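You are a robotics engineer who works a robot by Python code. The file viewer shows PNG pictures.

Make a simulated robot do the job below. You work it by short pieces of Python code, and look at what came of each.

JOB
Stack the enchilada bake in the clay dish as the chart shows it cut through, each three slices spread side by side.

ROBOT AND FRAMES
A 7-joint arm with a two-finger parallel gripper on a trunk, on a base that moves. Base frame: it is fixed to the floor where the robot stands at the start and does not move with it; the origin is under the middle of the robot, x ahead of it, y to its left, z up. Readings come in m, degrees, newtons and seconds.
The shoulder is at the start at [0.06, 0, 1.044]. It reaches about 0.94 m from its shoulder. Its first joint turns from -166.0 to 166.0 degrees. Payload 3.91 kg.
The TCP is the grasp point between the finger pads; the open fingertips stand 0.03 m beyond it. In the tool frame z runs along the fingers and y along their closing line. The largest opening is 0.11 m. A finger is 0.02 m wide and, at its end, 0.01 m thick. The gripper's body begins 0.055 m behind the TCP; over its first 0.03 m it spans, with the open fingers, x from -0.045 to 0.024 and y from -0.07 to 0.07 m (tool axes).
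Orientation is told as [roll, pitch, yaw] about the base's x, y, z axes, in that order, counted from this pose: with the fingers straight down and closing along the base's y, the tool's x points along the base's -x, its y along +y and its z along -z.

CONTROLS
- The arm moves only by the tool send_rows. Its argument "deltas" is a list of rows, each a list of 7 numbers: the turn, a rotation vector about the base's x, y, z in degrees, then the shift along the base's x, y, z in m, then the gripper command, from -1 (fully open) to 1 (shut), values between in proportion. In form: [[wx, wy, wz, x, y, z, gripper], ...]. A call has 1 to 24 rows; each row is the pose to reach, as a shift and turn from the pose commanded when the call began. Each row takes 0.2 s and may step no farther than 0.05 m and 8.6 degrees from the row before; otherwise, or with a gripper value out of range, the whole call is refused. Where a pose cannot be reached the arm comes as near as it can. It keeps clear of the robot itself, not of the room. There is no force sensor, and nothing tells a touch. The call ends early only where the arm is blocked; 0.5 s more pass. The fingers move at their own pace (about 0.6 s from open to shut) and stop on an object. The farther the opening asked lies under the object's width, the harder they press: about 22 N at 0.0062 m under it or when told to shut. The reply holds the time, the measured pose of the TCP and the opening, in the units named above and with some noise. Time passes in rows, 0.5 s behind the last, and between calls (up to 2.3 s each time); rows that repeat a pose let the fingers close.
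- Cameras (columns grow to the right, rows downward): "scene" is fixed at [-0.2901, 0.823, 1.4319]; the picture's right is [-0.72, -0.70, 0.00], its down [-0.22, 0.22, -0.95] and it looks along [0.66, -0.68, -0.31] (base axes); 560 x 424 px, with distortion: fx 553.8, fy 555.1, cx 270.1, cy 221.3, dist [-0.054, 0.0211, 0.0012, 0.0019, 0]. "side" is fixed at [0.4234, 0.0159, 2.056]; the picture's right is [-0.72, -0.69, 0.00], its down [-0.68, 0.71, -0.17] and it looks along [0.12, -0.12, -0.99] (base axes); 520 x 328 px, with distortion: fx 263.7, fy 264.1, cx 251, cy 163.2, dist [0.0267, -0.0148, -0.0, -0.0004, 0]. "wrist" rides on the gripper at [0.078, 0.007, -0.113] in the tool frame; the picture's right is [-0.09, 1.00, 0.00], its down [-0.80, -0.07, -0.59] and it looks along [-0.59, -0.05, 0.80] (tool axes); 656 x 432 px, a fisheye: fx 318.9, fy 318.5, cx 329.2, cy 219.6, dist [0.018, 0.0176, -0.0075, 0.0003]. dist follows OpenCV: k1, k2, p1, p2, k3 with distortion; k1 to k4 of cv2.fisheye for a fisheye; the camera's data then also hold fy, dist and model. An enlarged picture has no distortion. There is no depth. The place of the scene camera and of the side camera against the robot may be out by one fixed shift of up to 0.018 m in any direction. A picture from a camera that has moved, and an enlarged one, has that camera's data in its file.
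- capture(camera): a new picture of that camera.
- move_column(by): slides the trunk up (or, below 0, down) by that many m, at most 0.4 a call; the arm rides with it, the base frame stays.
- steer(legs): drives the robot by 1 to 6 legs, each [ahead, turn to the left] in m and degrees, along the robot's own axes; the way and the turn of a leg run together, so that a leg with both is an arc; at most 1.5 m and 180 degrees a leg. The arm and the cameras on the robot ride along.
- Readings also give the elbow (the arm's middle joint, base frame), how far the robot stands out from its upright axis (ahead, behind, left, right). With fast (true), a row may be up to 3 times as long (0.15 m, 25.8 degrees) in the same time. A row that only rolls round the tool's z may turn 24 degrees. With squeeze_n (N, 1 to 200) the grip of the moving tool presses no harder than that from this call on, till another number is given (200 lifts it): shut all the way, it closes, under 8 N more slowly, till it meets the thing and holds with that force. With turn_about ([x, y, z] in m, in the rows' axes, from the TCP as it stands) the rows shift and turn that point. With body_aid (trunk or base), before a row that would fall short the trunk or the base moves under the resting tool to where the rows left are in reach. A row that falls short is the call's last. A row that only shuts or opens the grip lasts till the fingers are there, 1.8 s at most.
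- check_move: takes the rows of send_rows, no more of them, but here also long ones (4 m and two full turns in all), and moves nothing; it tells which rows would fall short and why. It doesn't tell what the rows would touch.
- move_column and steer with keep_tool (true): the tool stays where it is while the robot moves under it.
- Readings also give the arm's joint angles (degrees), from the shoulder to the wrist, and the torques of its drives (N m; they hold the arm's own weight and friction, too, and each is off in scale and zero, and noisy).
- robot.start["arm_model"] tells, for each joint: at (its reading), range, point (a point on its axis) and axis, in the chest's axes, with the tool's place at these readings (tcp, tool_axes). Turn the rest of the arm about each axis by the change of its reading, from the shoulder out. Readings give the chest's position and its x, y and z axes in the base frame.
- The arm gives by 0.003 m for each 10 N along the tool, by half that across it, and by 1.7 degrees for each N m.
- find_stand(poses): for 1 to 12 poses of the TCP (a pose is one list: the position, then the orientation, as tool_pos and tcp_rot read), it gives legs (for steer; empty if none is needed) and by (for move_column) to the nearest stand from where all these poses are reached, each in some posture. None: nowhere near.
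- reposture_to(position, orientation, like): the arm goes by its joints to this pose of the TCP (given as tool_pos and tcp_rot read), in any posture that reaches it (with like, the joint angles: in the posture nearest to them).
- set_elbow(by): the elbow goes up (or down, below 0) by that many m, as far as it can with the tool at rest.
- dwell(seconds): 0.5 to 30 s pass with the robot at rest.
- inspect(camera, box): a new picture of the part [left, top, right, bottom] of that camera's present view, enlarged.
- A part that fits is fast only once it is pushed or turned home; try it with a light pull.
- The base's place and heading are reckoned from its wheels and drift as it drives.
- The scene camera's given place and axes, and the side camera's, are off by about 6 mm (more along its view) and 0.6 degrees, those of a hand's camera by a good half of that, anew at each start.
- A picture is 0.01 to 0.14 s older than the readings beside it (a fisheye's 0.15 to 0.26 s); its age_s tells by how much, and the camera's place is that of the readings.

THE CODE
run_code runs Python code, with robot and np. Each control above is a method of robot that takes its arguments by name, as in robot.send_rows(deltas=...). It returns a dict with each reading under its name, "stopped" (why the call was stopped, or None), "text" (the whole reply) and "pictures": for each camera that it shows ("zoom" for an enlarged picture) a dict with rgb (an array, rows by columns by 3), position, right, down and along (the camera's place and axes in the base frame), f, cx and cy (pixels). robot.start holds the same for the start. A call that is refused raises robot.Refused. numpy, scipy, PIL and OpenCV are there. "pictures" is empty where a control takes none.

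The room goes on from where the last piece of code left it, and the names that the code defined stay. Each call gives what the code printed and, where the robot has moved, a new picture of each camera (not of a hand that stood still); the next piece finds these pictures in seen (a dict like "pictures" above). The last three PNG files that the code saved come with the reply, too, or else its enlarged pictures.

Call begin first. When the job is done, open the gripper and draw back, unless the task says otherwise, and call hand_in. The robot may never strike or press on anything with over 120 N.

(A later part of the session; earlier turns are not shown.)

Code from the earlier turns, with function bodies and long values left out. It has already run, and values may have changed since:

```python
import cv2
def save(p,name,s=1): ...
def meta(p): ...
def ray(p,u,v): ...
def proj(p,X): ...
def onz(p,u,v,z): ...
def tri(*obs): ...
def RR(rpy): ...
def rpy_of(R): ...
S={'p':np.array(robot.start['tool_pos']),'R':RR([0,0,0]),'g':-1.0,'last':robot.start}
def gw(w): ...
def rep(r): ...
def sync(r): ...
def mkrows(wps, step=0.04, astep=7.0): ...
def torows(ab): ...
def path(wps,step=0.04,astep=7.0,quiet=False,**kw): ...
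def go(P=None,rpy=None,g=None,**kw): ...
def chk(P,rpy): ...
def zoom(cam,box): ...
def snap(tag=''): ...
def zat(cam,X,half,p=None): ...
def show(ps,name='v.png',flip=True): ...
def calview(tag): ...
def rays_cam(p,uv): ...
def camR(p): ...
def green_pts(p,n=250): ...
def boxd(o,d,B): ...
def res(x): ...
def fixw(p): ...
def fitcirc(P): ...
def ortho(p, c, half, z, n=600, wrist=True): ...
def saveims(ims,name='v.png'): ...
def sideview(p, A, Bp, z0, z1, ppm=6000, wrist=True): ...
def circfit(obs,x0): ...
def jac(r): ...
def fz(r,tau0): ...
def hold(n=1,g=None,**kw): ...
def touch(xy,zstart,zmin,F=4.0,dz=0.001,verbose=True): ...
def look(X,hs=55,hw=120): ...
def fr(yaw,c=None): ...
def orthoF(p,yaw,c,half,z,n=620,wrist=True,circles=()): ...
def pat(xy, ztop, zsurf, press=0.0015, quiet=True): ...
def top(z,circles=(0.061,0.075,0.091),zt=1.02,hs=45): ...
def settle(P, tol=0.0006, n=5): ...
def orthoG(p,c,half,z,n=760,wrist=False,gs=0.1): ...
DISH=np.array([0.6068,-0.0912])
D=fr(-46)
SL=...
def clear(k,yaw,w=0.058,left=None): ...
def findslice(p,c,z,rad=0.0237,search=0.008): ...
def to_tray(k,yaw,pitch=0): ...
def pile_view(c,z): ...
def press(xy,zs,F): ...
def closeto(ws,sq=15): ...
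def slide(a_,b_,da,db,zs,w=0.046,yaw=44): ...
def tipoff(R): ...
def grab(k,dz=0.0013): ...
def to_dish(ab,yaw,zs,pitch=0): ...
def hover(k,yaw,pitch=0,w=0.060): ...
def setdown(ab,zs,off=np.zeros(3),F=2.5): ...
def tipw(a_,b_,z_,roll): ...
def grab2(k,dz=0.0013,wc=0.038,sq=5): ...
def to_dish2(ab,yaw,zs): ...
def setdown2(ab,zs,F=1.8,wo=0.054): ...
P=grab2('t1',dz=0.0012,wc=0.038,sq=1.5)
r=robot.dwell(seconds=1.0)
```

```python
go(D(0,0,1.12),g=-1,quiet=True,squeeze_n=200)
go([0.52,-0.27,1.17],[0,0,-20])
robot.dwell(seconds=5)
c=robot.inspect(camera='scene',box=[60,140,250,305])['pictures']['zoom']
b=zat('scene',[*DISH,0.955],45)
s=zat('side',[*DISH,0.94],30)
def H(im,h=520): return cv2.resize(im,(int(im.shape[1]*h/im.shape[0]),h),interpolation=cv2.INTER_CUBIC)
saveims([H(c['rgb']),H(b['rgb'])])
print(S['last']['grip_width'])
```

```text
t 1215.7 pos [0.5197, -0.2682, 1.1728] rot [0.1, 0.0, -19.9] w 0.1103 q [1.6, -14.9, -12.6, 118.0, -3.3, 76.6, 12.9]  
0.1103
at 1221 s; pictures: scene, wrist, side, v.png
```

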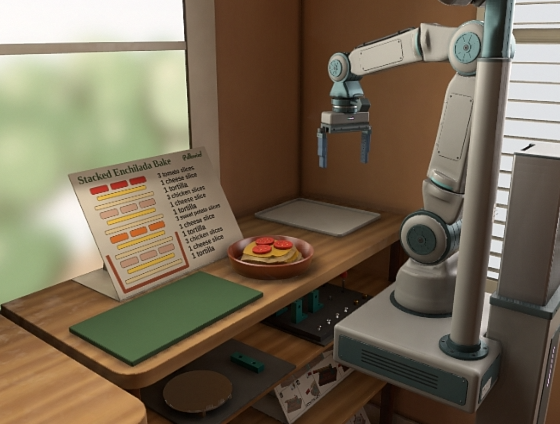

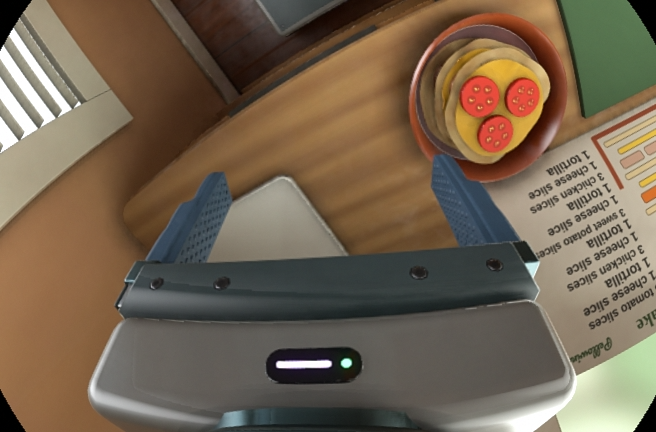

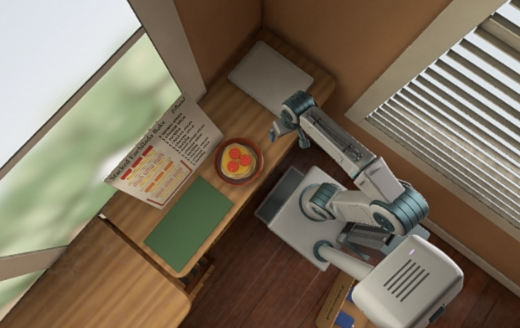

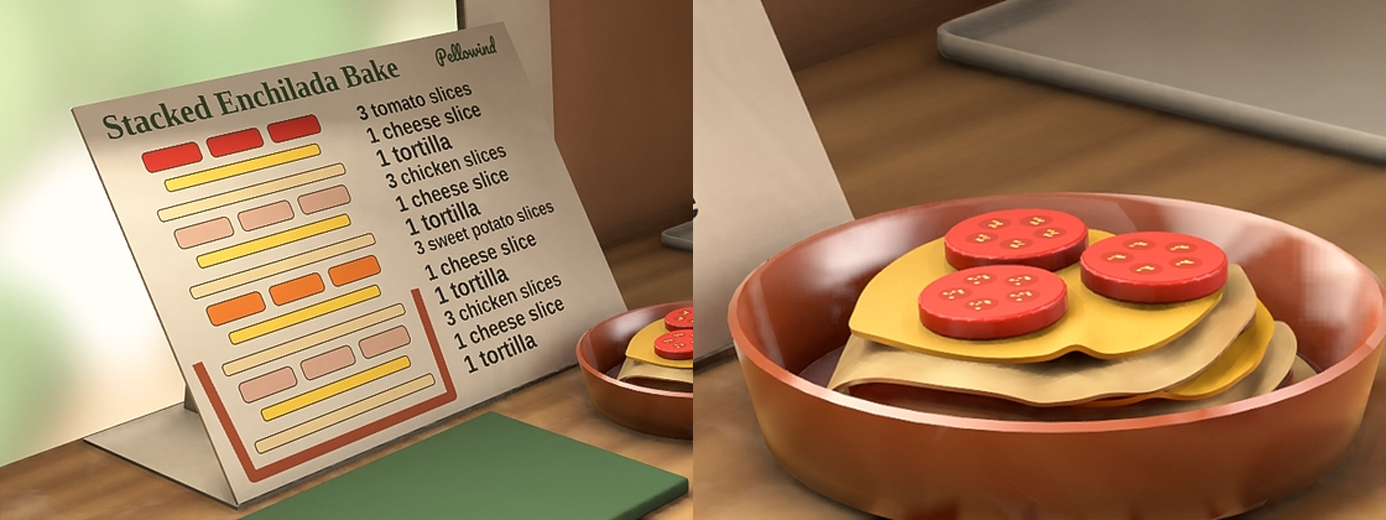

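Request:
hand_in()

```text
Handed in.
```

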